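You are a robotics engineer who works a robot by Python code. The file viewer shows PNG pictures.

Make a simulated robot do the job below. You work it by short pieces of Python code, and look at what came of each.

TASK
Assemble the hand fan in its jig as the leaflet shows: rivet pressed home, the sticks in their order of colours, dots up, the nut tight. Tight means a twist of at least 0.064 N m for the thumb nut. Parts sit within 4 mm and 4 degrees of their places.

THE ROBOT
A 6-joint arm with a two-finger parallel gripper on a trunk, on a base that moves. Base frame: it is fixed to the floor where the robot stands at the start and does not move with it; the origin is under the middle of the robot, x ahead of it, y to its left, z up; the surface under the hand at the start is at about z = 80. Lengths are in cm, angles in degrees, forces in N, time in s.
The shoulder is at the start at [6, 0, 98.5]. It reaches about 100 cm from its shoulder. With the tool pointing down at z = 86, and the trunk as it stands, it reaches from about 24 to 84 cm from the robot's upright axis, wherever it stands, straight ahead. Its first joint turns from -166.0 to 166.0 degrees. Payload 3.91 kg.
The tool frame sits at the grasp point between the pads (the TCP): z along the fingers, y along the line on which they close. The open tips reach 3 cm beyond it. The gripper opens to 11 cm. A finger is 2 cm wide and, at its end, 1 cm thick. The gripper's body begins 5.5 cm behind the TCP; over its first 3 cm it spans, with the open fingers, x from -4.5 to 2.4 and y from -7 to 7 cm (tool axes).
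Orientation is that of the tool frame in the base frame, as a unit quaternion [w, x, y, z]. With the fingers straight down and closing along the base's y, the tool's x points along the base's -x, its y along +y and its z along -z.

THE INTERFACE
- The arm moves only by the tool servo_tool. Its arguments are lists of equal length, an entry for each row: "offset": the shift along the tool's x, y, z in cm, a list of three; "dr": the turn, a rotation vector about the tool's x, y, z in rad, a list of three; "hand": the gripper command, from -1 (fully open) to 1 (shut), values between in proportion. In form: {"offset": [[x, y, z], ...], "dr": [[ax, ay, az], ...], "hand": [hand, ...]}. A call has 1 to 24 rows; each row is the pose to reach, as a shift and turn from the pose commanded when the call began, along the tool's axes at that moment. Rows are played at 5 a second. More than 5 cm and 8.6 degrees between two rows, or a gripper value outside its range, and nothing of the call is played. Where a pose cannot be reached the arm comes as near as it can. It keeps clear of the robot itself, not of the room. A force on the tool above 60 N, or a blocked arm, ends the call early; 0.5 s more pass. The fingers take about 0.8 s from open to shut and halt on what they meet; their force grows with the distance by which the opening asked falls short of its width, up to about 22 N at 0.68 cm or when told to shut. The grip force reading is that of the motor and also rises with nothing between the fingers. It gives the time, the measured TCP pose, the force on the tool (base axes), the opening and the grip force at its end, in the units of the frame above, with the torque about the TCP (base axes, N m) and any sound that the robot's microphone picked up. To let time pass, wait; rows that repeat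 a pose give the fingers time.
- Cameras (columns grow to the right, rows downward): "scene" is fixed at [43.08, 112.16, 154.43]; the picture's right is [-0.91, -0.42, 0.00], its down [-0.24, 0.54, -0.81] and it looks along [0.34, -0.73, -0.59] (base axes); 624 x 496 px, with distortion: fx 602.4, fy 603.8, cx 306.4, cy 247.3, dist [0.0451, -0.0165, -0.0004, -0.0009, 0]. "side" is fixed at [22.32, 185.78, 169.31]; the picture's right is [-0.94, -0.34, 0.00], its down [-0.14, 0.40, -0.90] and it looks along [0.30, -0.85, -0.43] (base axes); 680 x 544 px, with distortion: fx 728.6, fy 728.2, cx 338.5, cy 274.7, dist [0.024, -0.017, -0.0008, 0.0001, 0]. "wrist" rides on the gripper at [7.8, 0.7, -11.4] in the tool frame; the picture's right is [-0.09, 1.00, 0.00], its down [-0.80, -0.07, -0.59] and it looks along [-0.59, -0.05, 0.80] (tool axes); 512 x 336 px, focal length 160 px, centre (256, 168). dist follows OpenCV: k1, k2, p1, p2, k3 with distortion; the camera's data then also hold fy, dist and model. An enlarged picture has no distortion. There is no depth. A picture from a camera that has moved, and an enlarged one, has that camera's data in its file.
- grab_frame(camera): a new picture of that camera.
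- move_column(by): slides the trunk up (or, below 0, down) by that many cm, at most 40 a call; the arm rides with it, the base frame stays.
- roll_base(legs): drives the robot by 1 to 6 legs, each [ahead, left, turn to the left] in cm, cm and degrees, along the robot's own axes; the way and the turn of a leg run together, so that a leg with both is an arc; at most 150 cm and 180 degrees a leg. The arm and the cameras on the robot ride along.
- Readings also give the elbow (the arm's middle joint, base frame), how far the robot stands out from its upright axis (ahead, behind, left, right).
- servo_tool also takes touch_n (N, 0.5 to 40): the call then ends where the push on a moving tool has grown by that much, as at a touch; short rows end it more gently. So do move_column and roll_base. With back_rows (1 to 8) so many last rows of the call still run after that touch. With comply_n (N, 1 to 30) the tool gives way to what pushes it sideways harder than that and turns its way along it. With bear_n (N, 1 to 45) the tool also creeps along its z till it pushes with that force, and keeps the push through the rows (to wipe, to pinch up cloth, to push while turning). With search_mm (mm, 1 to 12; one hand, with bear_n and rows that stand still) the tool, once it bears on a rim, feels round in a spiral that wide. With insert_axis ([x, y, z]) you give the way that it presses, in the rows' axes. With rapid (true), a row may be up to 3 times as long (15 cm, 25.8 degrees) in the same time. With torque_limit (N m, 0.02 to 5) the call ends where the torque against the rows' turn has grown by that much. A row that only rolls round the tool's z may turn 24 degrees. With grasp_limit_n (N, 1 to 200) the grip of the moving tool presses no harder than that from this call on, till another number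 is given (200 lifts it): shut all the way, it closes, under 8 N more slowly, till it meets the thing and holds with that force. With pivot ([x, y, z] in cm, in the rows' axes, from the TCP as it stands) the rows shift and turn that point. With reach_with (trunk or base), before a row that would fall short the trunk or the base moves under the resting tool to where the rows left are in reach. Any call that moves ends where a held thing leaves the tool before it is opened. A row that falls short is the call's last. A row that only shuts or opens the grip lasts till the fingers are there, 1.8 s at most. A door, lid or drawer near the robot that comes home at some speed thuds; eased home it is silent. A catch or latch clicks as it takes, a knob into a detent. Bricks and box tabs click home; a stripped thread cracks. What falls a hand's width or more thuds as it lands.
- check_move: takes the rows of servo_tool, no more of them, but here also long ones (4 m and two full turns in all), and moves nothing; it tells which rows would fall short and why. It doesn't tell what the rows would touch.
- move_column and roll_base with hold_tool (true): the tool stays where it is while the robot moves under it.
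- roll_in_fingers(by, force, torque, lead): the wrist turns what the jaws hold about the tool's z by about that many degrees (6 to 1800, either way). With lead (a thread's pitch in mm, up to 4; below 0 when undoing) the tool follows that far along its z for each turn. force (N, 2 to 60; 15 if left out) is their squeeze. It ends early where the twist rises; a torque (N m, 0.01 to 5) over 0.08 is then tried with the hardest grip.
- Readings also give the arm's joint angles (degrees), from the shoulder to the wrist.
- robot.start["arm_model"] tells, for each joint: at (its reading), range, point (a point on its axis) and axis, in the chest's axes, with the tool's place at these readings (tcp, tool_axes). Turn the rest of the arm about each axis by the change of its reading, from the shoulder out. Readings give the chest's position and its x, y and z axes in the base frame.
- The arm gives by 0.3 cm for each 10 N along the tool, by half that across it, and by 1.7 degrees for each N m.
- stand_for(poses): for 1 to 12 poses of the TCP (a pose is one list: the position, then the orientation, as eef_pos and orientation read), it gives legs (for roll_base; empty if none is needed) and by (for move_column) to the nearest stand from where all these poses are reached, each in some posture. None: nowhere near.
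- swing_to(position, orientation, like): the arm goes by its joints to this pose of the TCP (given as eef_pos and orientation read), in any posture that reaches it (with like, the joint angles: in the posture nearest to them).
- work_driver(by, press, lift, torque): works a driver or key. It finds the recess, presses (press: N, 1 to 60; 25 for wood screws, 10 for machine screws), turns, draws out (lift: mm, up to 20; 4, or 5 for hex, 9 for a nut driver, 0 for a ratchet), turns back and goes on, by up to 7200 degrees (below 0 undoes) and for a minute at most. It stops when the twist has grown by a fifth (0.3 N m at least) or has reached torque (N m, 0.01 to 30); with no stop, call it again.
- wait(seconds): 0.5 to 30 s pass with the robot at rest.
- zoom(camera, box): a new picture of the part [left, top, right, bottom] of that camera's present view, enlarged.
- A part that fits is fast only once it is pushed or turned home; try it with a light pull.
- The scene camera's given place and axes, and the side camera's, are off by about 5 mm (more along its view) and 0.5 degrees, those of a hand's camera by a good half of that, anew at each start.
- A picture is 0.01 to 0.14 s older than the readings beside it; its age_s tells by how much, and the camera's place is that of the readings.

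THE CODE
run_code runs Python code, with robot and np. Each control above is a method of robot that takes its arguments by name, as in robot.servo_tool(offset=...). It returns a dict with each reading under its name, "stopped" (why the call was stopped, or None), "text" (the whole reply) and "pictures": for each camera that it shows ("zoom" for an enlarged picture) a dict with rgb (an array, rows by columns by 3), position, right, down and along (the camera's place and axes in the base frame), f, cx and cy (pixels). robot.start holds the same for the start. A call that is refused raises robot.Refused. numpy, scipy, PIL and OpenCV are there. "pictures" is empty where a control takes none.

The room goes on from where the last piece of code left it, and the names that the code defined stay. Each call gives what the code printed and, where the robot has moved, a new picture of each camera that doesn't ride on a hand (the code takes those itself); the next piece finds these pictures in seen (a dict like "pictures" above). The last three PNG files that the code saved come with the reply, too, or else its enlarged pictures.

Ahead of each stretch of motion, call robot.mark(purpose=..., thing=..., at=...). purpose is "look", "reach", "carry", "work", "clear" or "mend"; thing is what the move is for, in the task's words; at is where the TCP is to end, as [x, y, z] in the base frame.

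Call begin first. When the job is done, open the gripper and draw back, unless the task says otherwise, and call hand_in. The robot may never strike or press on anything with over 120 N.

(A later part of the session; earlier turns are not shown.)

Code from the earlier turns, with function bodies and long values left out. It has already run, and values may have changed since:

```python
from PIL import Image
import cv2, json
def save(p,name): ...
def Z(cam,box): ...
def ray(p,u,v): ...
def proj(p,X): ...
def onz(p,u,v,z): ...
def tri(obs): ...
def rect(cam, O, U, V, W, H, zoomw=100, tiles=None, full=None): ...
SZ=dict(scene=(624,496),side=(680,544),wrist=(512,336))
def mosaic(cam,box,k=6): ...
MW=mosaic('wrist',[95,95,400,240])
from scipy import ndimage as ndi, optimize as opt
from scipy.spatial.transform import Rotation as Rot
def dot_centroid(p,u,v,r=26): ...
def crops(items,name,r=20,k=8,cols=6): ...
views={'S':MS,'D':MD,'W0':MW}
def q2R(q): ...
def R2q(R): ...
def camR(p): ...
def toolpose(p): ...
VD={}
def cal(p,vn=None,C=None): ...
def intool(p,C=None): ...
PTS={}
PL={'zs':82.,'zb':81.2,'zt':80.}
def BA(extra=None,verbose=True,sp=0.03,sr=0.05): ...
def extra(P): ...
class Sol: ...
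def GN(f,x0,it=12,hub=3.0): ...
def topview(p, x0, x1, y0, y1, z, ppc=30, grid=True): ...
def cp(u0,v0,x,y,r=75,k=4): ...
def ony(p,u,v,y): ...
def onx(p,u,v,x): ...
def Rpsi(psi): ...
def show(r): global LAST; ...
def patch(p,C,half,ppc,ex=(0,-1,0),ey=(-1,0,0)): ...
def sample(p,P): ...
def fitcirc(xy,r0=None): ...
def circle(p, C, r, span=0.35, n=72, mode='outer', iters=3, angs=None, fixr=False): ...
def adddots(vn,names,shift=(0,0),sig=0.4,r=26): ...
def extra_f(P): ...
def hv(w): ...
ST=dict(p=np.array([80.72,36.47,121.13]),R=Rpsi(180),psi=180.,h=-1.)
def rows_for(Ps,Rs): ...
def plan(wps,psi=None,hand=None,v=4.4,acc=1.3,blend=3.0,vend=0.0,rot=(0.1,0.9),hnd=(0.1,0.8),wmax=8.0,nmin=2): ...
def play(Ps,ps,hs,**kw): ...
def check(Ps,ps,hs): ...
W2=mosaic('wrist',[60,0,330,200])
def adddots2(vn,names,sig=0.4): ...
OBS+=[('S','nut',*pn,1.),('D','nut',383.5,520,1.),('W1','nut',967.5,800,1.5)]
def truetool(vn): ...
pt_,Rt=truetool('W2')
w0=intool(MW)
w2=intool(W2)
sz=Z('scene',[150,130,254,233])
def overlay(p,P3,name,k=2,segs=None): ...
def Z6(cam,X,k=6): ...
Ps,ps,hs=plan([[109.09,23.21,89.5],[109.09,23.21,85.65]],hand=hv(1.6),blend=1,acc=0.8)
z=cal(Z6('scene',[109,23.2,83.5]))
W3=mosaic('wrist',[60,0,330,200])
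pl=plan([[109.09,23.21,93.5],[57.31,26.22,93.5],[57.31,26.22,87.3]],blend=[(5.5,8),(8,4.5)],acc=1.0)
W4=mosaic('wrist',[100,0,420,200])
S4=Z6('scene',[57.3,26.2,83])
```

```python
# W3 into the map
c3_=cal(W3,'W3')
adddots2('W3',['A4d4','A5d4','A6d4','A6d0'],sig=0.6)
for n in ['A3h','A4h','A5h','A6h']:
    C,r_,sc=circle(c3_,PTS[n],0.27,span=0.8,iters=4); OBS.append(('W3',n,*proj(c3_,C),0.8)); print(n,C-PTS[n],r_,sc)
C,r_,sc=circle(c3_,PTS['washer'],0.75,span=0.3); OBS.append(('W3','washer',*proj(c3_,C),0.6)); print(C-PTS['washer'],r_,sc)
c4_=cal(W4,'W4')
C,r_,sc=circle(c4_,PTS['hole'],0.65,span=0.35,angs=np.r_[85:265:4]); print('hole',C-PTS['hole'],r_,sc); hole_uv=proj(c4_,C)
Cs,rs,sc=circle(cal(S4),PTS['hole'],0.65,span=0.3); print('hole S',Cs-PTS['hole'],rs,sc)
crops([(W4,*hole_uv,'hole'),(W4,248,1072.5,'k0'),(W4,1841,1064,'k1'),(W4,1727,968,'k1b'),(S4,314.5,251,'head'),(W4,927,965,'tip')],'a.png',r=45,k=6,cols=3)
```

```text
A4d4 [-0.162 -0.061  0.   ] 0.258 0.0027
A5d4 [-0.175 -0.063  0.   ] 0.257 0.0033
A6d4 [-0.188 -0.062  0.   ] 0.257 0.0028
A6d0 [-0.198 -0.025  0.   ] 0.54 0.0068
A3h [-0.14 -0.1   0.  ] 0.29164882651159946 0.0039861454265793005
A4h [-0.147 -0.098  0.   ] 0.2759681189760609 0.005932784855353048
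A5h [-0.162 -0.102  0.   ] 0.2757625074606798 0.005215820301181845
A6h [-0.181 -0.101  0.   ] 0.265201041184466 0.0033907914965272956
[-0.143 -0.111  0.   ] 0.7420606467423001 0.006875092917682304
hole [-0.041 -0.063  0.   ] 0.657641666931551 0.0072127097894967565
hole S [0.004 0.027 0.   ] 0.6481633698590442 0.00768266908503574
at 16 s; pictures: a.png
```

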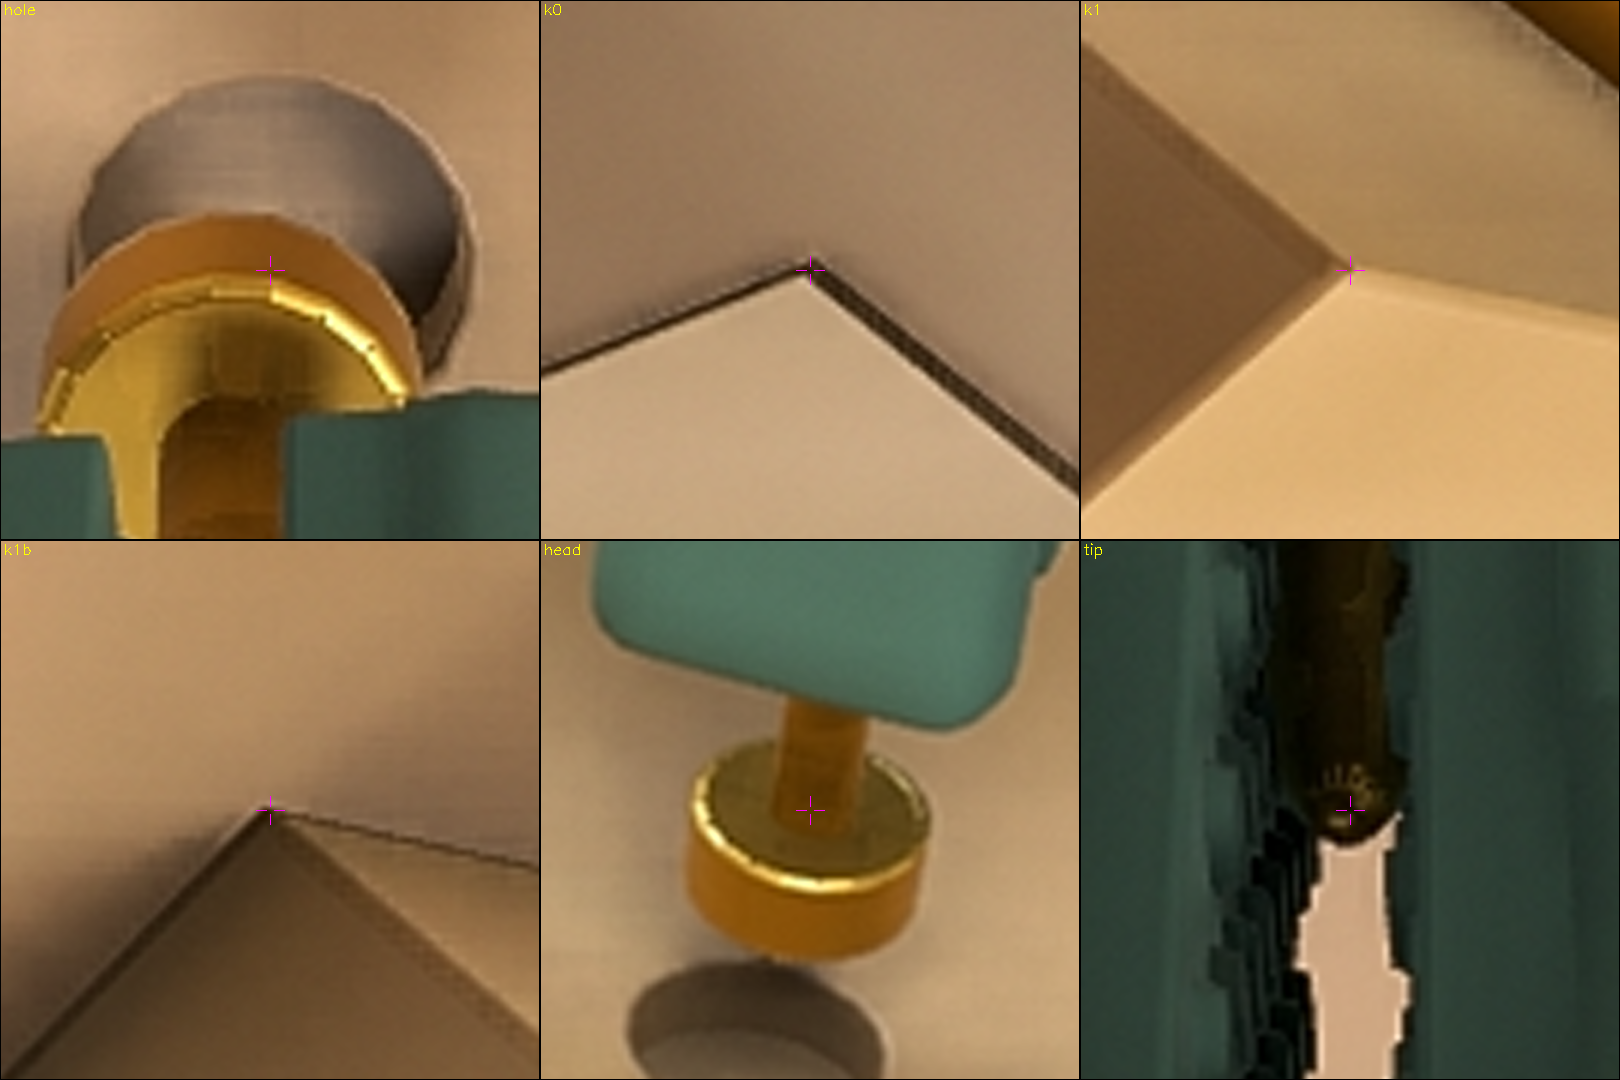

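```python
OBS+=[('W4','hole',*hole_uv,0.5),('W4','k0',248,1073,1.5),('W4','k1',1840,1063.5,1.5),('W4','k1b',1727,967,1.5)]
views['S4']=S4; OBS.append(('S4','hole',*proj(cal(S4),Cs),0.4))
SD=BA(extra_f,sp=0.08,sr=0.1)
c4_=cal(W4,'W4'); cs4=cal(S4); print('hole',PTS['hole'])
p4,R4=truetool('W4'); print('tool',p4,np.degrees(Rot.from_matrix(R4@ST['R'].T).as_rotvec()))
p3,R3=truetool('W3'); print('tool at pick',p3,np.degrees(Rot.from_matrix(R3@ST['R'].T).as_rotvec()))
g1=onz(c4_,hole_uv[0]+(232-270)/6,hole_uv[1]+(385-270)/6,82.3)
for z_ in (82.2,82.4):
    Ca,ra_,sa=circle(c4_,onz(c4_,*proj(c4_,g1),z_),0.6,span=0.12,angs=np.r_[130:235:3],fixr=True,mode='outer')
    Cb,rb_,sb=circle(cs4,onz(cs4,314.5+(803-810)/6,251+(885-810)/6,z_),0.6,span=0.2,angs=np.r_[30:170:3],fixr=True)
    print(z_,Ca,sa,Cb,sb)
Xh,res=tri([(c4_,*proj(c4_,Ca)),(cs4,*proj(cs4,Cb))]); print('head bottom',Xh,res,'minus hole',Xh-PTS['hole'],'in tool',R4.T@(Xh-p4))
def ring(C,r,n=24): th=np.linspace(0,2*np.pi,n,endpoint=False); return np.array(C)+r*np.stack([np.cos(th),np.sin(th),0*th],-1)
def ovcrop(p,C,P3,r=50,k=7):
    u,v=proj(p,C); M=np.array([[k,0,-(u-r)*k],[0,k,-(v-r)*k]],float)
    t=cv2.warpAffine(np.ascontiguousarray(p['rgb']),M,(2*r*k,2*r*k),flags=cv2.INTER_CUBIC)
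    for q in proj(p,np.array(P3)): cv2.circle(t,(int(round((q[0]-u+r)*k)),int(round((q[1]-v+r)*k))),1,(255,0,255),-1)
    return t
P3=np.vstack([ring(Xh,0.6),ring(Xh+[0,0,0.5],0.6),ring(PTS['hole'],0.65)])
Image.fromarray(np.hstack([ovcrop(c4_,Xh,P3),ovcrop(cs4,Xh,P3)])).save('a.png')
```

```text
cost 20.943908218722726 495
scene [ 0.249  0.564 -0.11 ] [-0.398 -0.223 -0.209] sd [0.155 0.127 0.152] [0.038 0.068 0.055]
side [-0.07  -0.155 -0.26 ] [-0.176  0.217  0.072] sd [0.238 0.215 0.18 ] [0.035 0.072 0.047]
wrist [-0.05   0.072  0.139] [-0.089 -0.062  0.013] sd [0.09  0.046 0.127] [0.083 0.077 0.084]
{'zs': np.float64(81.54872112735264), 'zb': np.float64(81.33385516236434), 'zt': np.float64(80.02265230303922)} [0.141 0.14  0.141]
S rms 0.26 worst c4b [-0.701 -0.831] 
D rms 0.34 worst c4b [0.424 1.284] 
W0 rms 0.78 worst k2 [-0.516  1.743] (array([-0.002, -0.044,  0.053]), array([-0.041,  0.001, -0.031]))
W1 rms 0.4 worst c4 [-0.935 -1.553] (array([ 0.   ,  0.014, -0.048]), array([ 0.039, -0.013,  0.002]))
W2 rms 0.13 worst rtip [0.049 0.392] (array([-0.068, -0.073, -0.074]), array([ 0.006,  0.038, -0.009]))
W3 rms 0.07 worst A4h [-0.088 -0.109] (array([0.09 , 0.064, 0.019]), array([-0.021, -0.024,  0.029]))
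W4 rms 0.45 worst k0 [-0.033  0.579] (array([-0.024,  0.032,  0.057]), array([ 0.008, -0.011,  0.002]))
S4 rms 0.35 worst hole [ 0.176 -0.306] 
hole [57.276 26.185 81.331]
tool [57.242 26.104 87.586] [-0.152  0.158 -0.045]
tool at pick [109.043  23.173  85.72 ] [ 0.117 -0.044 -0.03 ]
82.2 [57.283 26.058 82.2  ] 0.005917973453407246 [57.238 25.937 82.2  ] 0.028470497409295466
82.4 [57.198 26.063 82.4  ] 0.0070429417125971346 [57.205 26.181 82.4  ] 0.02516214244807788
head bottom [57.232 26.061 82.306] [np.float64(0.008974220240377914), np.float64(0.008974220240400937)] minus hole [-0.044 -0.124  0.974] in tool [-0.004 -0.029  5.28 ]
at 16 s; pictures: a.png
```

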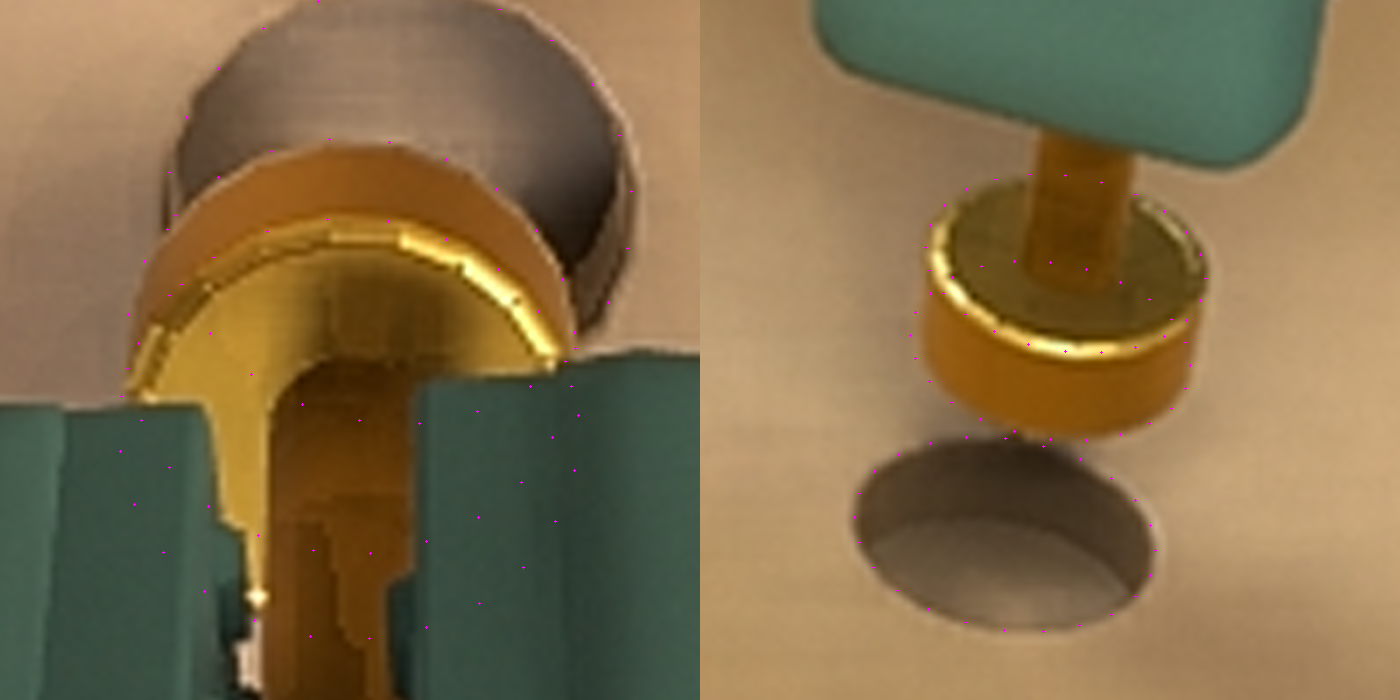

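```python
ST['p'],ST['R']=p4.copy(),R4.copy()
tgt=p4+np.array([0.04,0.11,0])
Ps=np.array([tgt+[0,0,-d] for d in (0.3,0.6,0.85,1.05,1.25,1.45,1.65,1.85)])
r=play(Ps,np.full(len(Ps),180.),np.ones(len(Ps)),touch_n=4)
S5=Z6('scene',[57.3,26.2,83]); c5=cal(S5)
Image.fromarray(ovcrop(c5,PTS['hole'],ring(PTS['hole'],0.65))).save('a.png')
```

```text
{'stopped': "stopped in row 7: the force on the tool changed by as much as was asked; the commanded pose now lies on the row's line, as far along as the tool got", 'time_s': 17.5, 'eef_pos': [57.36, 26.37, 86.33], 'orientation': [-0.001, -0.001, 1.0, 0.003], 'force': [-3.2, 0.2, -2.8], 'ft_torque': [-0.1, 0.03, 0.0], 'opening': 0.34, 'grip_force': 21.6} trunk [-54.0, 0.0]
  >> ["joints allow a turn about the tool's z of: [110.0, -240.0]", 'heard: snap', "stopped in row 7: the force on the tool changed by as much as was asked; the commanded pose now lies on the row's line, as far along as the tool got"]
at 17 s; pictures: scene, side, a.png
```

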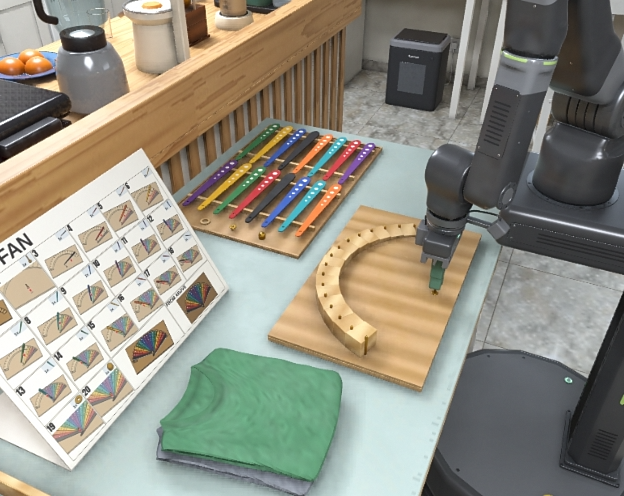

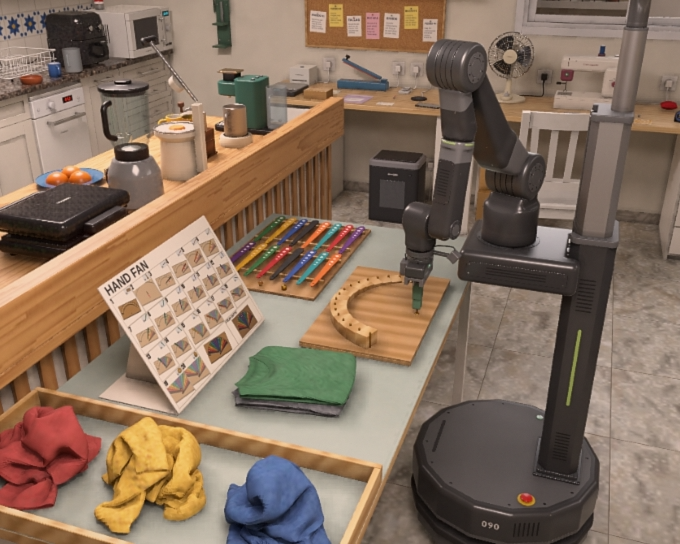

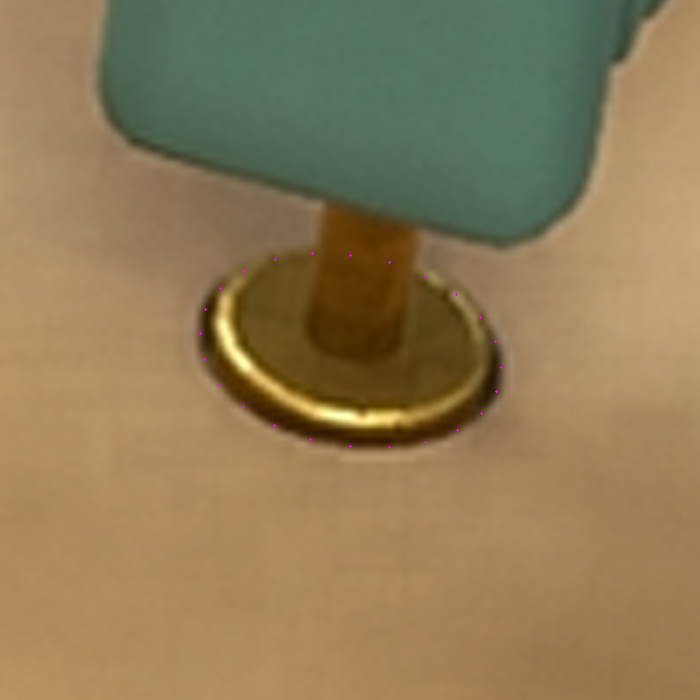

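```python
robot.mark(purpose='work',thing='rivet',at=[57.28,26.19,86.0])
r=show(robot.servo_tool(offset=[[0,0,0.2],[0,0,0.4],[0,0,0.55],[0,0,0.55],[0,0,0.55]],dr=[[0,0,0]]*5,hand=[1]*5))
S5=Z6('scene',[57.3,26.2,83]); c5=cal(S5)
Image.fromarray(ovcrop(c5,PTS['hole'],ring(PTS['hole'],0.65))).save('a.png')
```

```text
{'stopped': None, 'time_s': 18.5, 'eef_pos': [57.35, 26.38, 86.33], 'orientation': [0.0, -0.001, 1.0, 0.003], 'force': [-2.4, -0.9, 13.7], 'ft_torque': [-0.18, 0.03, 0.02], 'opening': 0.33, 'grip_force': 21.8} trunk [-54.0, 0.0]
  >> ['mean force: [-1.45, -0.29, 13.95]', "joints allow a turn about the tool's z of: [110.0, -240.0]"]
at 19 s; pictures: scene, side, a.png
```

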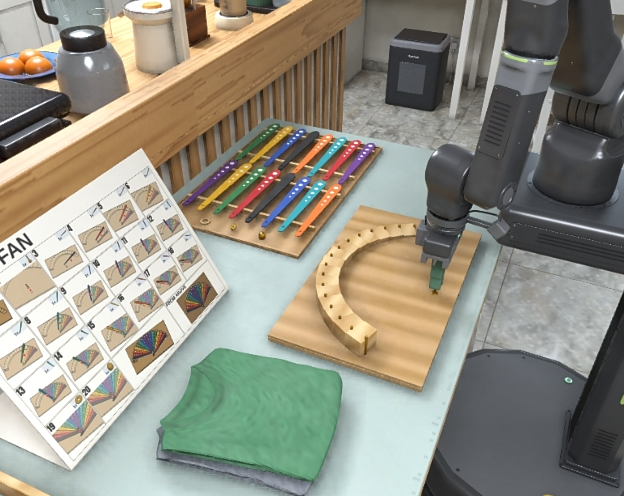

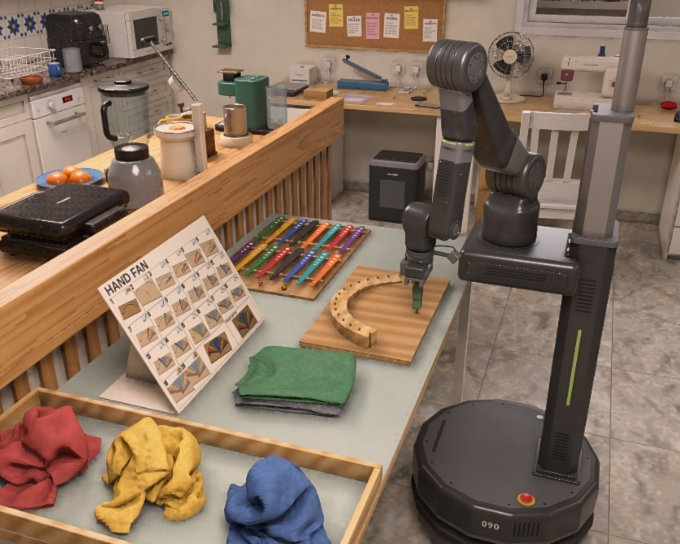

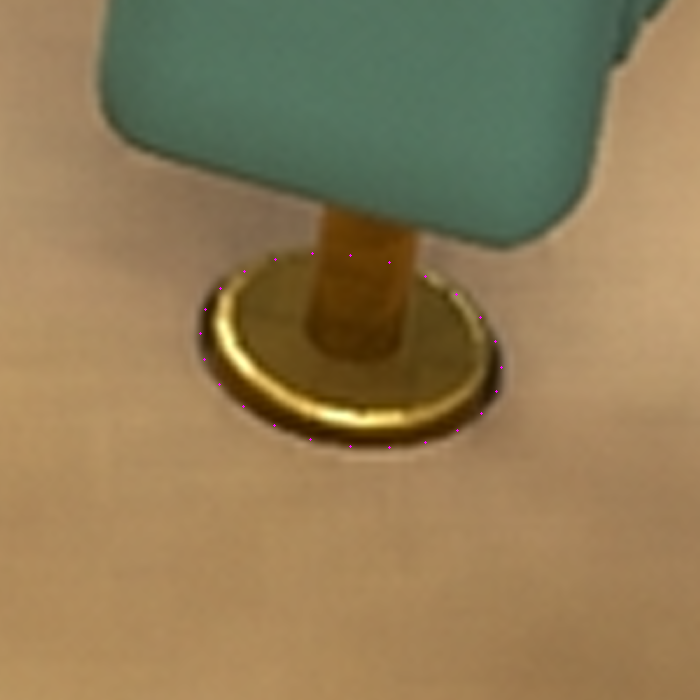

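```python
def cat(*pls): return tuple(np.concatenate([p[i] for p in pls]) for i in range(3))
def one(P,psi,h): return (np.array([P],float),np.array([psi],float),np.array([h],float))
def plan_from(P,psi0,h0,*a,**k):
    sv=dict(ST); ST.update(p=np.array(P,float),psi=psi0,h=h0)
    try: return plan(*a,**k)
    finally: ST.update(sv)
ST.update(p=np.array([57.29,26.21,85.72]),R=Rpsi(180),psi=180.,h=1.)
GX=9.0
robot.mark(purpose='clear',thing='rivet',at=[57.29,26.21,90.5])
P0=[57.29,26.21,86.19]
r=play(*cat(one(P0,180,1),one(P0,180,hv(1.8))))
hA=PTS['A3h']
robot.mark(purpose='reach',thing='black stick',at=[hA[0],hA[1]-GX,84.2])
pl=plan([[57.29,26.21,91.5],[hA[0],hA[1]-GX,91.5],[hA[0],hA[1]-GX,86.5]],psi=90,hand=hv(2.9),blend=[(2.2,6),(8,4)],rot=(0.15,0.85),acc=1.3)
r=play(*pl); print(len(pl[0]))
W5=mosaic('wrist',[100,0,420,200]); views['W5']=W5; save(W5,'a.png')
```

```text
{'stopped': None, 'time_s': 19.4, 'eef_pos': [57.39, 26.34, 86.21], 'orientation': [0.0, -0.001, 1.0, 0.003], 'force': [0.6, -0.3, 0.3], 'ft_torque': [-0.01, 0.03, 0.03], 'opening': 1.85, 'grip_force': 0.0} trunk [-54.0, 0.0]
  >> ["joints allow a turn about the tool's z of: [110.0, -240.0]"]
   read-cmd [0.1  0.13 0.02] [ 0.344 -0.     0.115]
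{'stopped': None, 'time_s': 25.0, 'eef_pos': [100.2, 10.49, 86.44], 'orientation': [-0.003, 0.707, 0.707, -0.001], 'force': [-0.4, -0.4, 0.2], 'ft_torque': [-0.02, 0.0, 0.0], 'opening': 2.93, 'grip_force': 0.0} trunk [-54.0, 0.0]
  >> ["joints allow a turn about the tool's z of: [60.0, -270.0]"]
   read-cmd [ 0.158  0.352 -0.06 ] [0.162 0.324 0.   ]
23
at 25 s; pictures: scene, side, a.png
```

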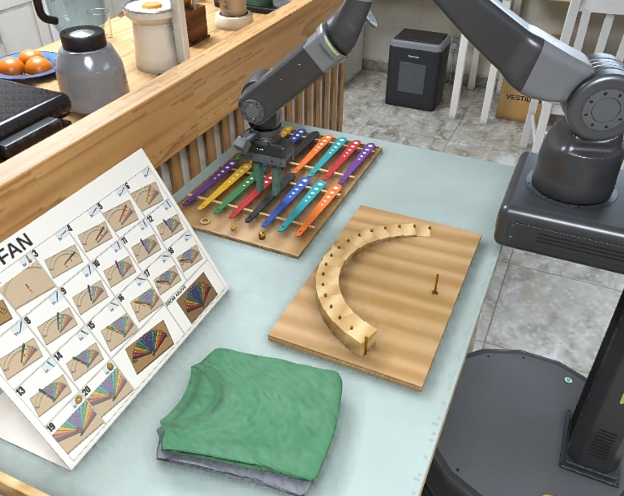

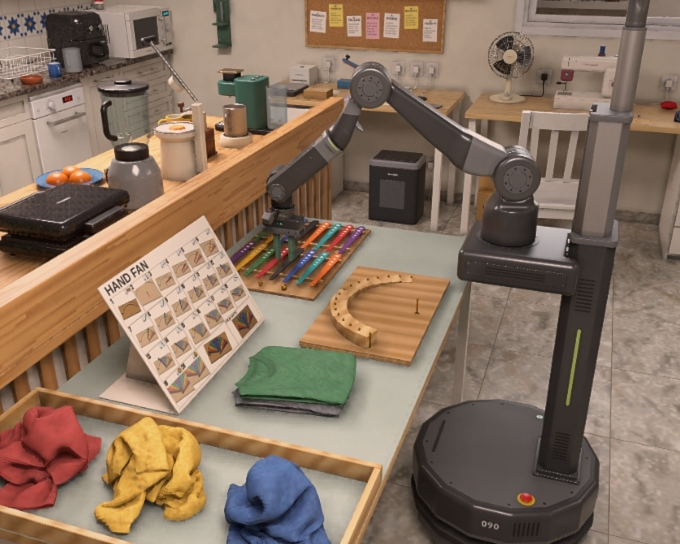

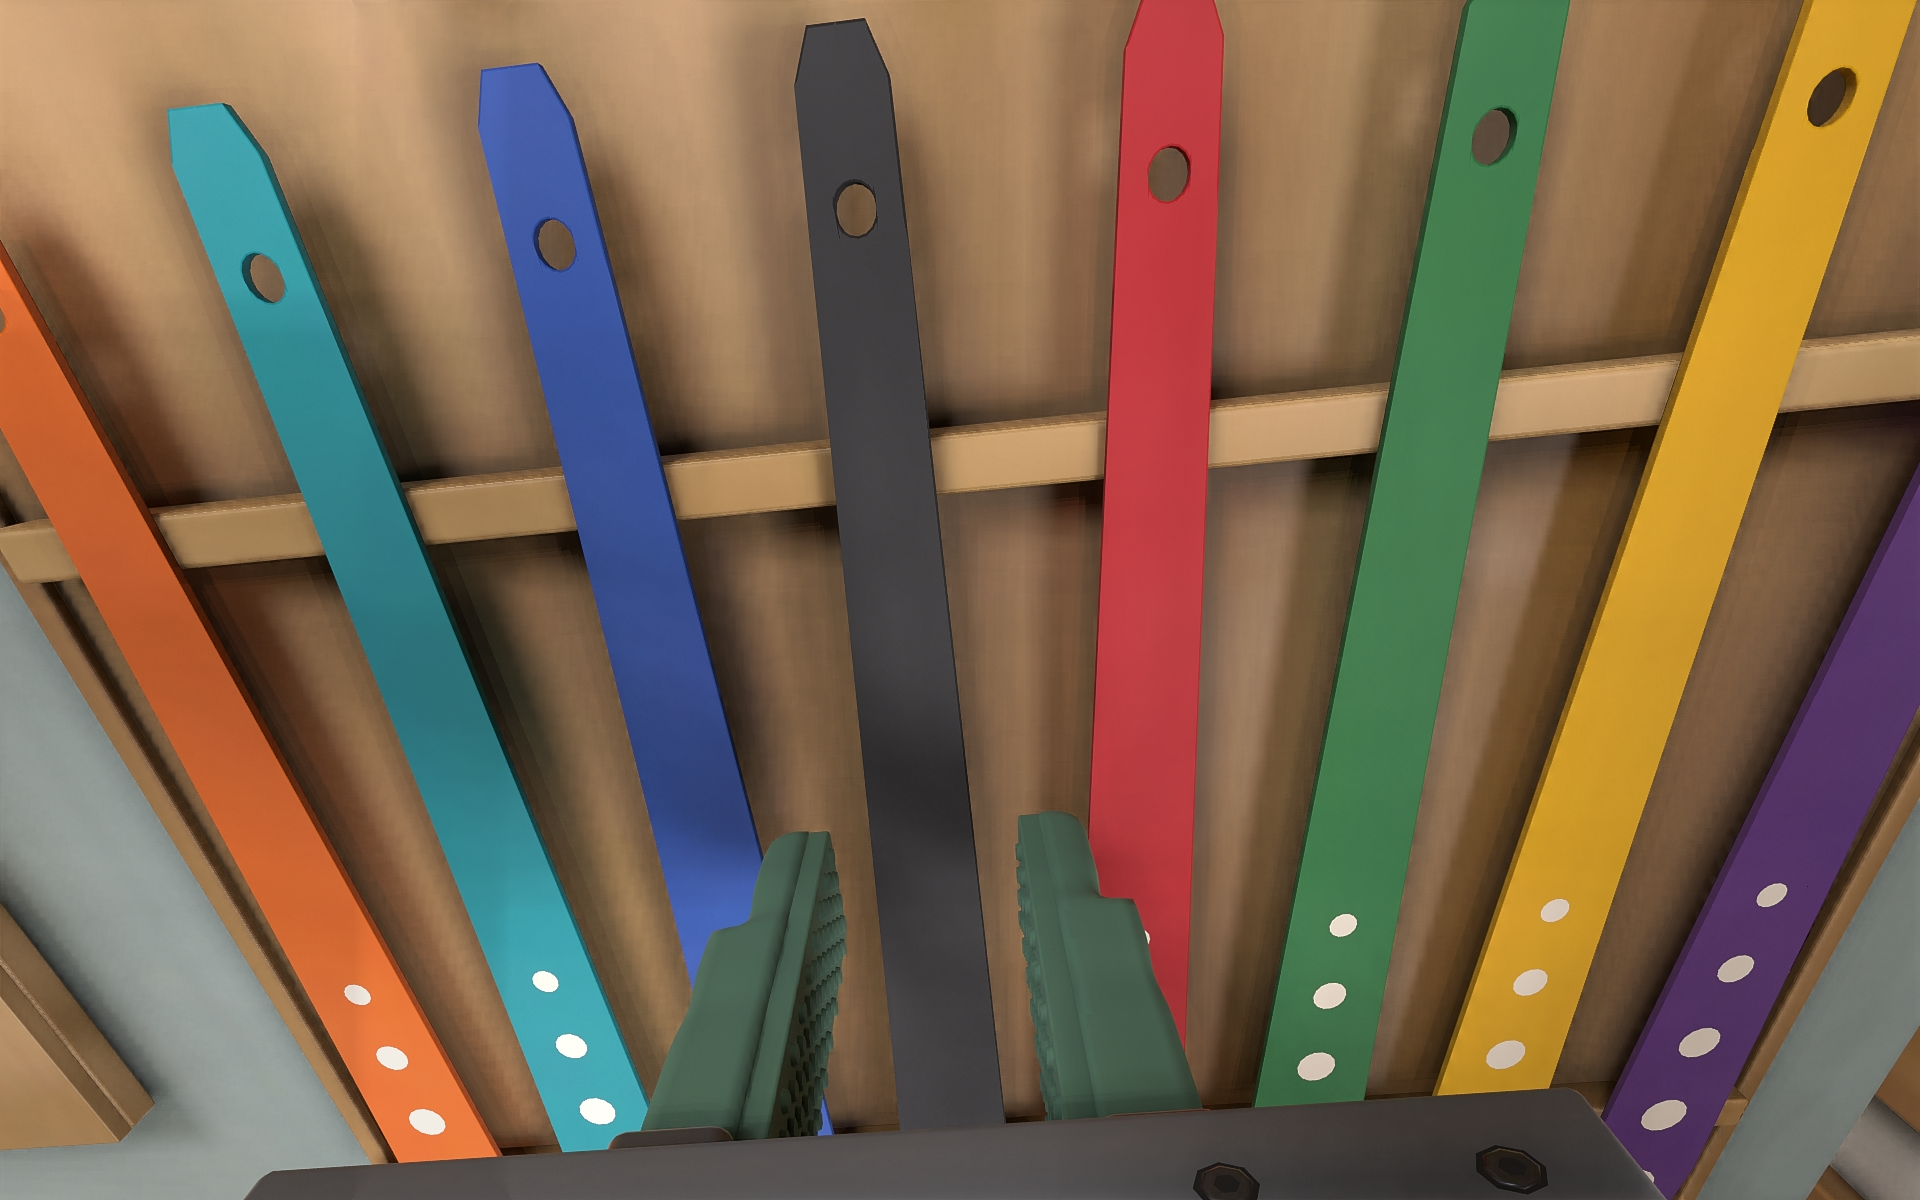

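```python
def findcirc(c,C0,r,mode,search=0.45):
    # coarse search of a round edge by ring contrast, then fine fit
    ppc=50; half=r+search+0.2; im=patch(c,C0,half,ppc,ex=(1,0,0),ey=(0,1,0)).astype(np.float32)
    n=int(r*ppc+8); yy,xx=np.mgrid[-n:n+1,-n:n+1]; d=np.hypot(xx,yy)/ppc
    ki=((d<r-0.04)&(d>r-0.14)).astype(np.float32); ko=((d>r+0.04)&(d<r+0.14)).astype(np.float32); ki/=ki.sum(); ko/=ko.sum()
    mi=cv2.filter2D(im,-1,ki); mo=cv2.filter2D(im,-1,ko); vo=np.sqrt(np.maximum(cv2.filter2D(im*im,-1,ko)-mo*mo,0).sum(2))
    sc=np.linalg.norm(mi-mo,axis=2)-1.5*vo
    m=int(search*ppc); c0=im.shape[0]//2; sub=sc[c0-m:c0+m+1,c0-m:c0+m+1]; j,i=np.unravel_index(sub.argmax(),sub.shape)
    C1=np.array(C0,float)+[(i-m)/ppc,(j-m)/ppc,0]
    C,r_,s_=circle(c,C1,r,span=0.5,mode=mode,iters=3); return C,r_,s_,sub.max()
def inside(p,uv,m=35): h,w=p['rgb'].shape[:2]; return m<uv[0]<w-m and m<uv[1]<h-m
def addtray(vn,names,verbose=False):
    c=cal(views[vn],vn); got=[]
    for n in names:
        if not inside(c,proj(c,PTS[n])): continue
        r0={'h':0.272,'4':0.26,'0':0.546}[n[-1]]
        try: C,r_,s_,q=findcirc(c,PTS[n],r0,'outer' if n[-1]=='h' else 'inner')
        except Exception as e: continue
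        ok=abs(r_-r0)<0.03 and s_<0.012 and q>8
        if verbose: print(n,(C-PTS[n])[:2],round(r_,3),round(s_,4),round(q),ok)
        if ok: got.append((vn,n,*proj(c,C),0.8))
    return got
got=addtray('W5',['A%dh'%i for i in range(8)]+['A%dd4'%i for i in (0,1,5,6,7)],True); OBS+=got
SD=BA(extra_f,sp=0.08,sr=0.1)
p5,R5=truetool('W5'); print('tool',p5,np.degrees(Rot.from_matrix(R5@ST['R'].T).as_rotvec()),ST['p'])
S6=Z6('scene',p5+[0,0,-2.5]); c6=cal(S6)
P3=[p5+R5@np.array([x,y,3]) for x in(-1,1) for y in(-1.53,1.53,-2.47,2.47)]
Image.fromarray(ovcrop(c6,p5+[0,0,-2.5],P3,r=110,k=5)).save('a.png')
```

```text
A1h [-0.17  -0.026] 0.267 0.0031 110 True
A2h [-0.14  -0.034] 0.275 0.0095 103 True
A3h [-0.133 -0.041] 0.29 0.0108 45 True
A4h [-0.134 -0.048] 0.282 0.0098 88 True
A5h [-0.118 -0.051] 0.279 0.0092 60 True
A6h [-0.099 -0.042] 0.267 0.0029 172 True
A0d4 [-0.182 -0.038] 0.259 0.0055 175 True
A1d4 [-0.175 -0.042] 0.261 0.0043 209 True
A5d4 [-0.116 -0.071] 0.259 0.0042 225 True
A6d4 [-0.102 -0.078] 0.258 0.0035 145 True
A7d4 [-0.087 -0.087] 0.259 0.0041 179 True
cost 22.88399337203623 523
scene [ 0.189  0.552 -0.063] [-0.391 -0.225 -0.187] sd [0.147 0.126 0.135] [0.033 0.064 0.052]
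side [-0.107 -0.188 -0.222] [-0.17   0.221  0.091] sd [0.234 0.211 0.165] [0.032 0.068 0.044]
wrist [0.013 0.092 0.074] [-0.107 -0.075  0.011] sd [0.056 0.039 0.101] [0.072 0.067 0.077]
{'zs': np.float64(81.64622261824046), 'zb': np.float64(81.41858083647926), 'zt': np.float64(80.10766451498719)} [0.111 0.113 0.115]
S rms 0.26 worst c4b [-0.715 -0.786] 
D rms 0.35 worst c4b [0.421 1.339] 
W0 rms 0.79 worst k2 [-0.544  1.755] (array([ 0.002, -0.038,  0.049]), array([-0.029,  0.002, -0.035]))
W1 rms 0.41 worst c4 [-0.978 -1.567] (array([-0.019,  0.016, -0.057]), array([ 0.047, -0.023, -0.007]))
W2 rms 0.17 worst rtip [0.102 0.517] (array([-0.086, -0.081, -0.064]), array([ 0.005,  0.034, -0.013]))
W3 rms 0.19 worst A4h [-0.291 -0.283] (array([0.074, 0.055, 0.034]), array([-0.019, -0.028,  0.028]))
W4 rms 0.47 worst k1 [0.441 0.438] (array([-0.02 ,  0.043,  0.063]), array([ 0.016, -0.013, -0.001]))
S4 rms 0.37 worst hole [ 0.182 -0.318] 
W5 rms 0.22 worst A4h [ 0.339 -0.218] (array([ 0.047, -0.002, -0.02 ]), array([0.019, 0.024, 0.02 ]))
tool [100.147  10.333  86.375] [ 0.088  0.336 -0.039] [100.042  10.138  86.5  ]
at 25 s; pictures: a.png
```

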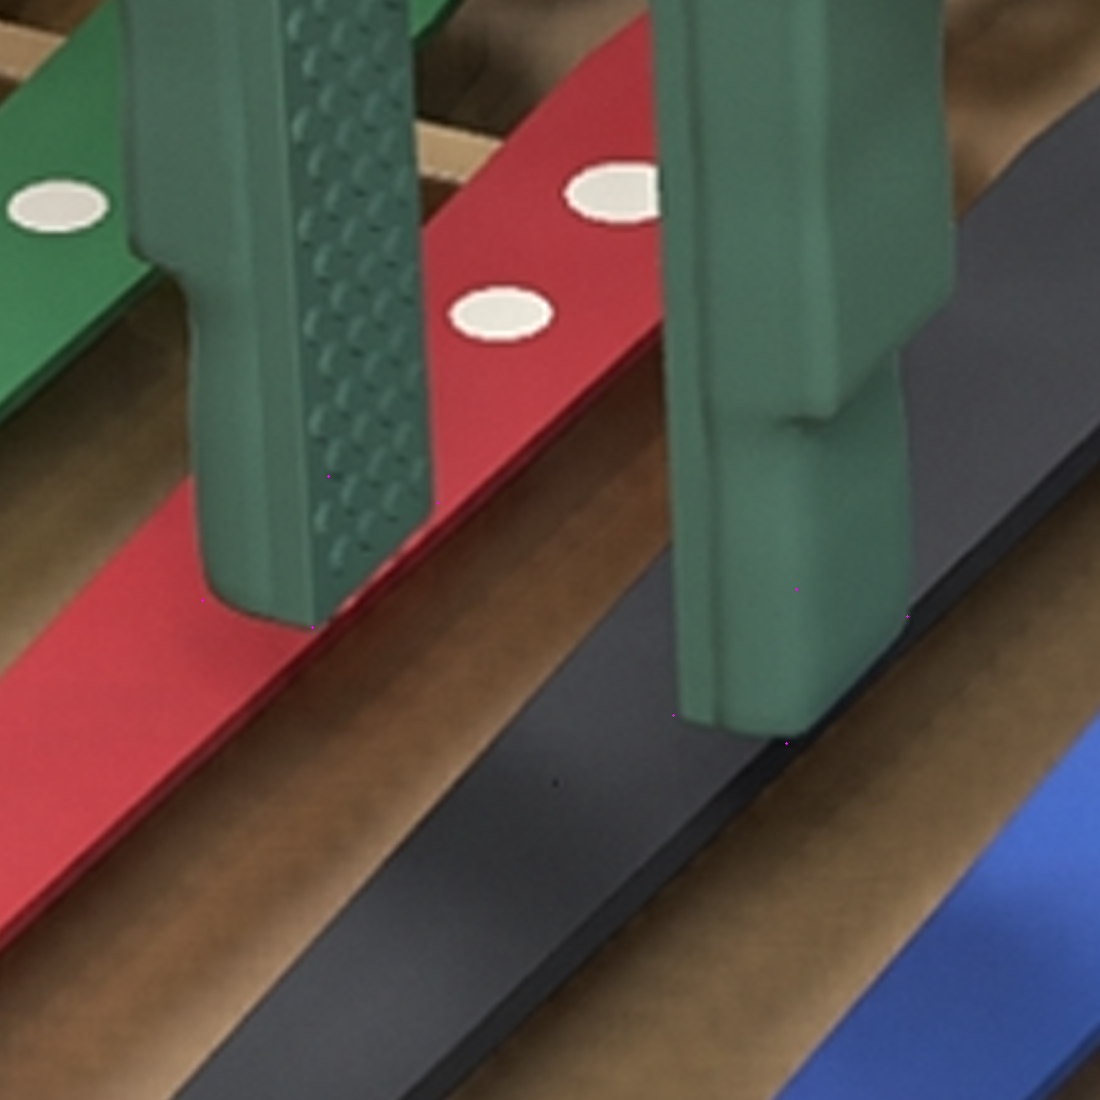

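```python
for n in ['hole','A0h','A3h','A7h','B0h','B4h','B7h','A0d0','A7d0','washer','nut','k0','k1']: print(n,PTS[n])
ZBOT=PL['zs']-0.2
ST['p'],ST['R']=p5.copy(),R5.copy()
hA=PTS['A3h']; G=np.array([hA[0]+0.01,hA[1]-GX,ZBOT-0.25+3])
Ps=np.array([[G[0],G[1],G[2]+d] for d in (1.5,0.7,0.15,0,0)])
r=play(Ps,np.full(5,90.1),np.array([hv(2.9)]*4+[1.0]))
W6=mosaic('wrist',[100,0,420,200]); views['W6']=W6; save(W6,'a.png')
S7=Z6('scene',G+[0,2,-2.5]); save(S7,'b.png')
```

```text
hole [57.217 26.212 81.416]
A0h [87.982 19.145 81.646]
A3h [99.969 19.152 81.816]
A7h [115.965  19.16   81.646]
B0h [88.002 -4.239 81.646]
B4h [104.001  -4.239  81.812]
B7h [115.975  -4.203  81.646]
A0d0 [88.    -0.363 81.646]
A7d0 [115.973  -0.317  81.647]
washer [101.963  23.152  81.391]
nut [94.875 23.273 81.36 ]
k0 [62.756  9.331 81.544]
k1 [62.683 43.144 84.731]
{'stopped': None, 'time_s': 26.5, 'eef_pos': [99.9, 10.19, 84.29], 'orientation': [-0.002, 0.707, 0.707, 0.002], 'force': [-0.1, -0.8, -0.1], 'ft_torque': [-0.01, 0.01, -0.03], 'opening': 1.83, 'grip_force': 22.2} trunk [-54.0, 0.0]
  >> ["joints allow a turn about the tool's z of: [60.0, -270.0]"]
   read-cmd [-0.079  0.038  0.094] [ 0.324  0.    -0.1  ]
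at 27 s; pictures: scene, side, a.png, b.png
```

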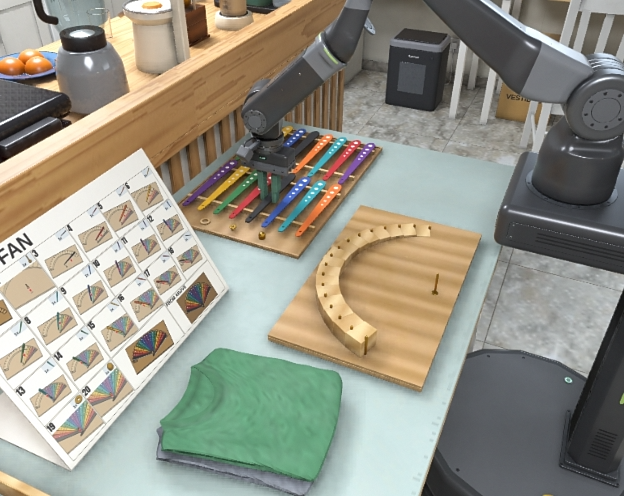

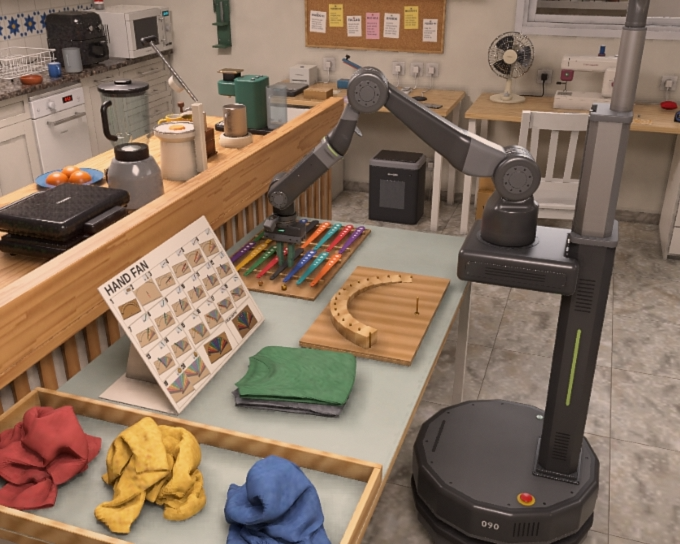

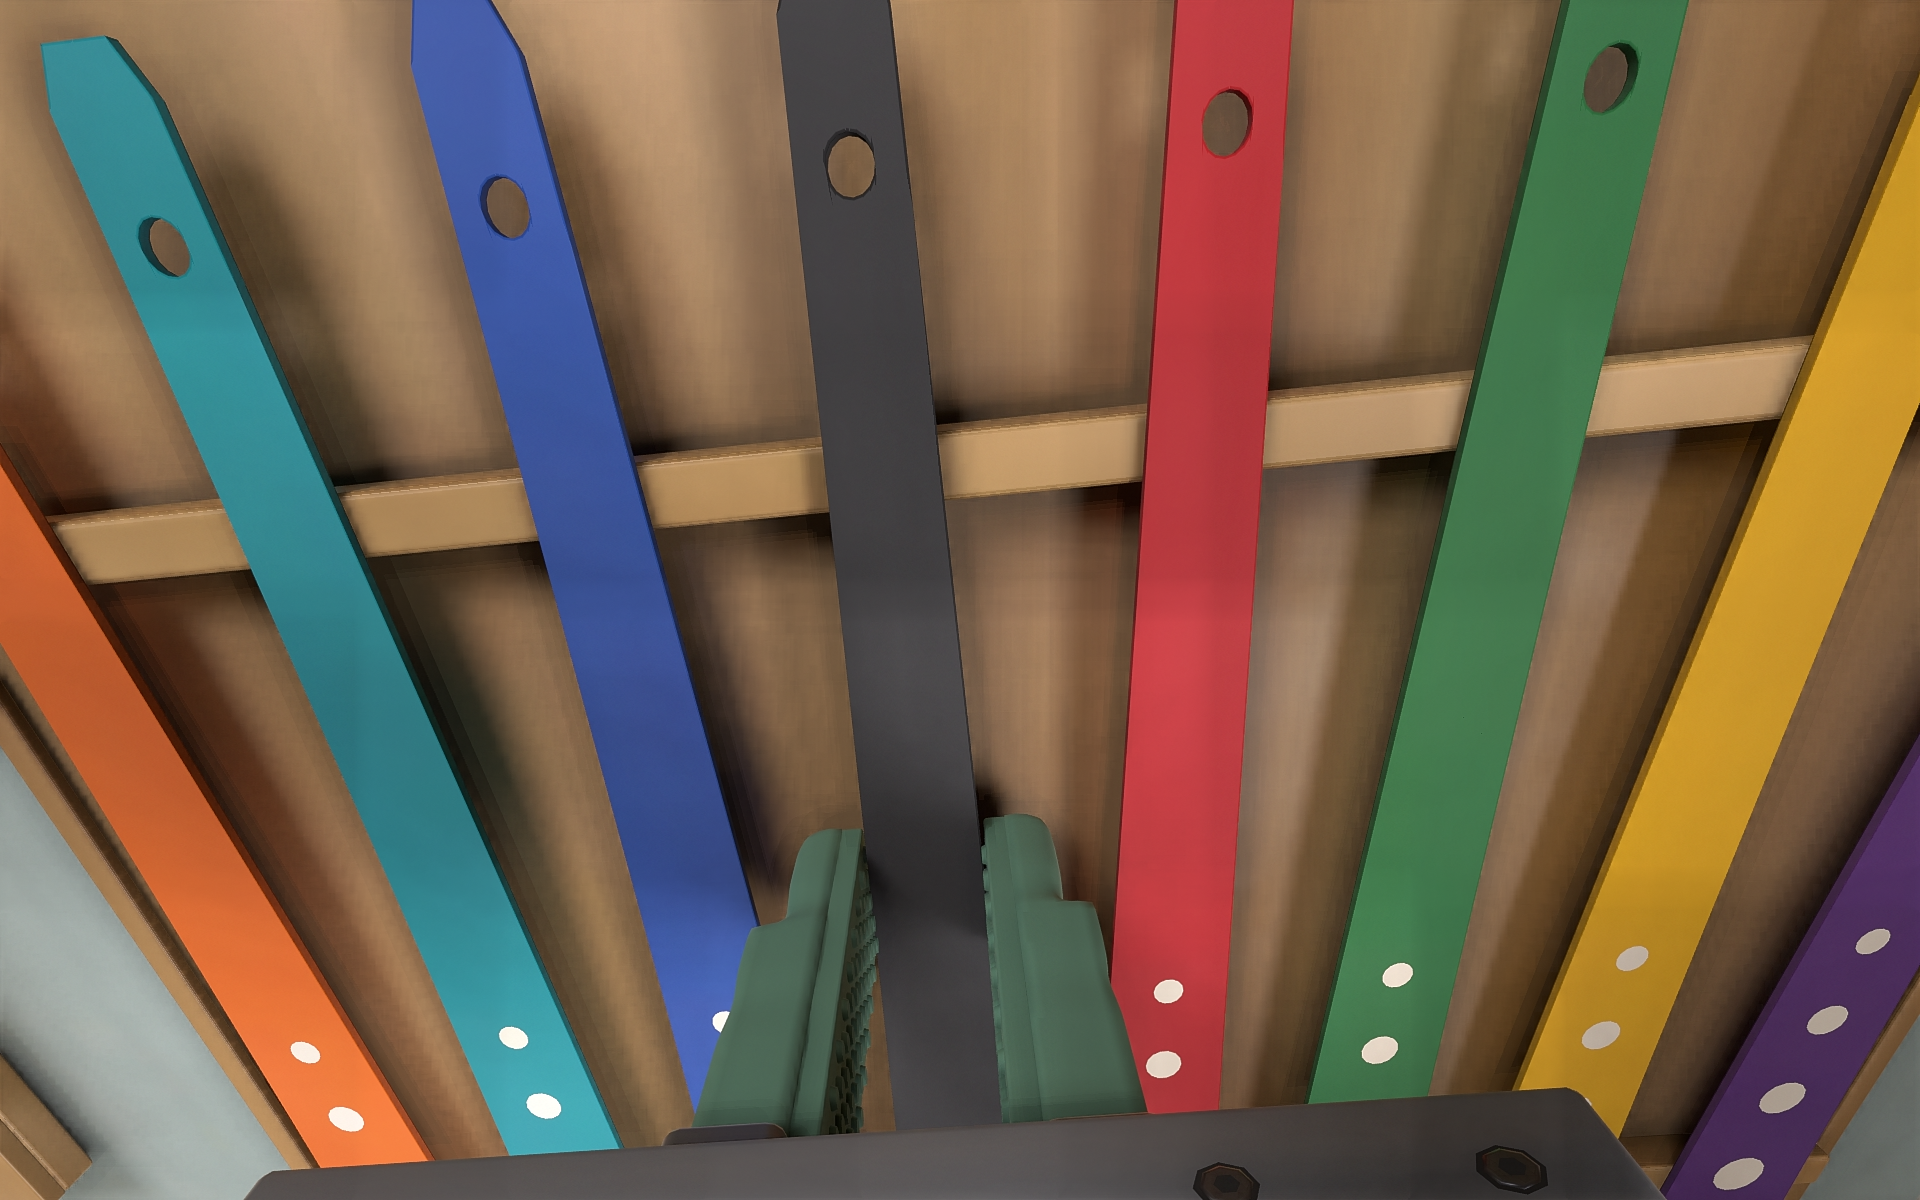

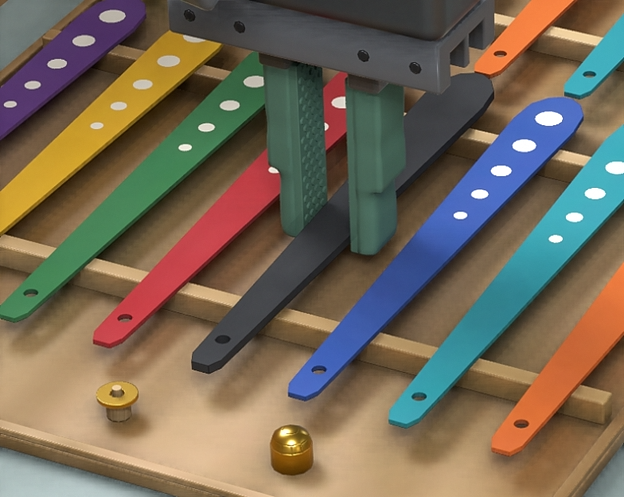

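```python
def pnp(vn,got,sp=0.1,sr=0.12):
    P=np.array([PTS[o[1]] for o in got]); uv=np.array([o[2:5] for o in got],float)
    def f(x):
        VD[vn]=x; return np.r_[((proj(cal(views[vn],vn),P)-uv[:,:2])/uv[:,2:]).ravel(),x[:3]/sp,x[3:]/np.radians(sr)]
    s_=GN(f,np.zeros(6)); VD[vn]=s_.x; sd=np.sqrt(np.diag(np.linalg.inv(s_.jac.T@s_.jac)))
    p,R=truetool(vn); print('pnp n=%d rms=%.2f'%(len(got),np.sqrt((s_.fun[:-6]**2).mean())),'true-cmd',p-ST['p'],np.degrees(Rot.from_matrix(R@ST['R'].T).as_rotvec()),'sd',sd[:3])
    return p,R
def stick_in_tool(W,ztop,guess=(9.0,0.0),verbose=True):
    w=intool(W)
    # tool frame has z down: circle() only needs a plane of constant z
    C,r_,s_,q=findcirc(w,[guess[0],guess[1],ztop],0.27,'outer',search=0.5)
    xs=np.arange(1.6,8.1,0.25); L=[];Rr=[]
    for x in xs:
        hw=0.5*(1.2+(C[0]-x)*0.066); yc=C[1]*x/C[0]
        for sg,lst in((-1,L),(1,Rr)):
            yy=yc+sg*np.linspace(hw-0.3,hw+0.3,61); P=np.stack([np.full(61,x),yy,np.full(61,ztop)],-1)[None]
            S=np.mean([sample(w,P+[dx,0,0])[0] for dx in(-0.08,0,0.08)],0); g=np.linalg.norm(np.gradient(ndi.gaussian_filter1d(S,1.2,axis=0),axis=0),axis=1)
            js=[j for j in range(2,59) if g[j]>=0.35*g.max() and g[j]>=g[max(j-3,0):j+4].max()]
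            j=js[0] if js else 30; den=g[j-1]-2*g[j]+g[j+1]; off=0.5*(g[j-1]-g[j+1])/den if den!=0 else 0
            lst.append(yy[j]+off*(yy[1]-yy[0]))
    def rl(y):
        y=np.array(y); k=np.ones(len(y),bool)
        for _ in range(4): c=np.polyfit(xs[k],y[k],1); e=y-np.polyval(c,xs); k=np.abs(e)<max(2.5*1.48*np.median(np.abs(e)),0.005)
        return c
    cl,cr=rl(L),rl(Rr); cm=(cl+cr)/2
    yaw=np.degrees(np.arctan(cm[0])); wd=lambda x:np.polyval(cr-cl,x)
    if verbose: print('hole in tool',C,'r %.3f sc %.4f'%(r_,s_),'yaw in tool %.2f'%yaw,'mid at hole %.3f at 0 %.3f'%(np.polyval(cm,C[0]),cm[1]),'width at hole %.3f at TCP %.3f'%(wd(C[0]),wd(0)))
    return C,yaw,wd(C[0]),wd(0)
got=addtray('W6',['A%dh'%i for i in range(8) if i!=3]+['A%dd4'%i for i in (0,1,4,5,6,7)])
p6,R6=pnp('W6',got)
zt_=(R6.T@(PTS['A3h']-p6)); print('map hole in tool',zt_)
Ch,yaw,_,_=stick_in_tool(W6,zt_[2])
ST['p'],ST['R']=p6.copy(),R6.copy()
RIV=np.array([PTS['hole'][0],PTS['hole'][1],PL['zb']+0.08+(PTS['rtip'][2]-PTS['rhead'][2])+0.03]); print('rivet tip',RIV)
BYAW=np.degrees(np.arctan2(*(PTS['c4']+PTS['c1']-PTS['c3']-PTS['c2'])[[1,0]])); print('board yaw',BYAW)
def place_pose(k,Ch,yaw,zbottom,th):
    # tool y is mirrored against the base's yaw sense, as the tool points down
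    psi=180+BYAW-67.5+9*k+yaw
    R=Rpsi(psi); p=RIV-R@np.array([Ch[0],Ch[1],0]); p[2]=zbottom+Ch[2]+th
    return p,psi
hp,psi=place_pose(0,Ch,yaw,RIV[2]+0.55,0.37); print(hp,psi)
robot.mark(purpose='carry',thing='black stick',at=[hp[0],hp[1],84.5])
pl=plan([[p6[0],p6[1],91.0],[hp[0],hp[1],91.0],hp],psi=psi,blend=[(4.5,6),(6,1.5)],rot=(0.15,0.85),acc=1.0,v=4.0)
print(len(pl[0]),check(*pl))
```

```text
pnp n=9 rms=0.28 true-cmd [-0.066 -0.055  0.06 ] [ 0.206 -0.013 -0.133] sd [0.006 0.005 0.007]
map hole in tool [9.046 0.05  2.473]
hole in tool [ 9.024 -0.032  2.473] r 0.270 sc 0.0137 yaw in tool -0.15 mid at hole -0.034 at 0 -0.010 width at hole 1.264 at TCP 1.903
rivet tip [57.217 26.212 85.971]
board yaw 0.14848074222822885
[60.699 17.887 89.364] 112.49499714228197
16 every row is in reach
at 27 s; pictures: scene, side
```

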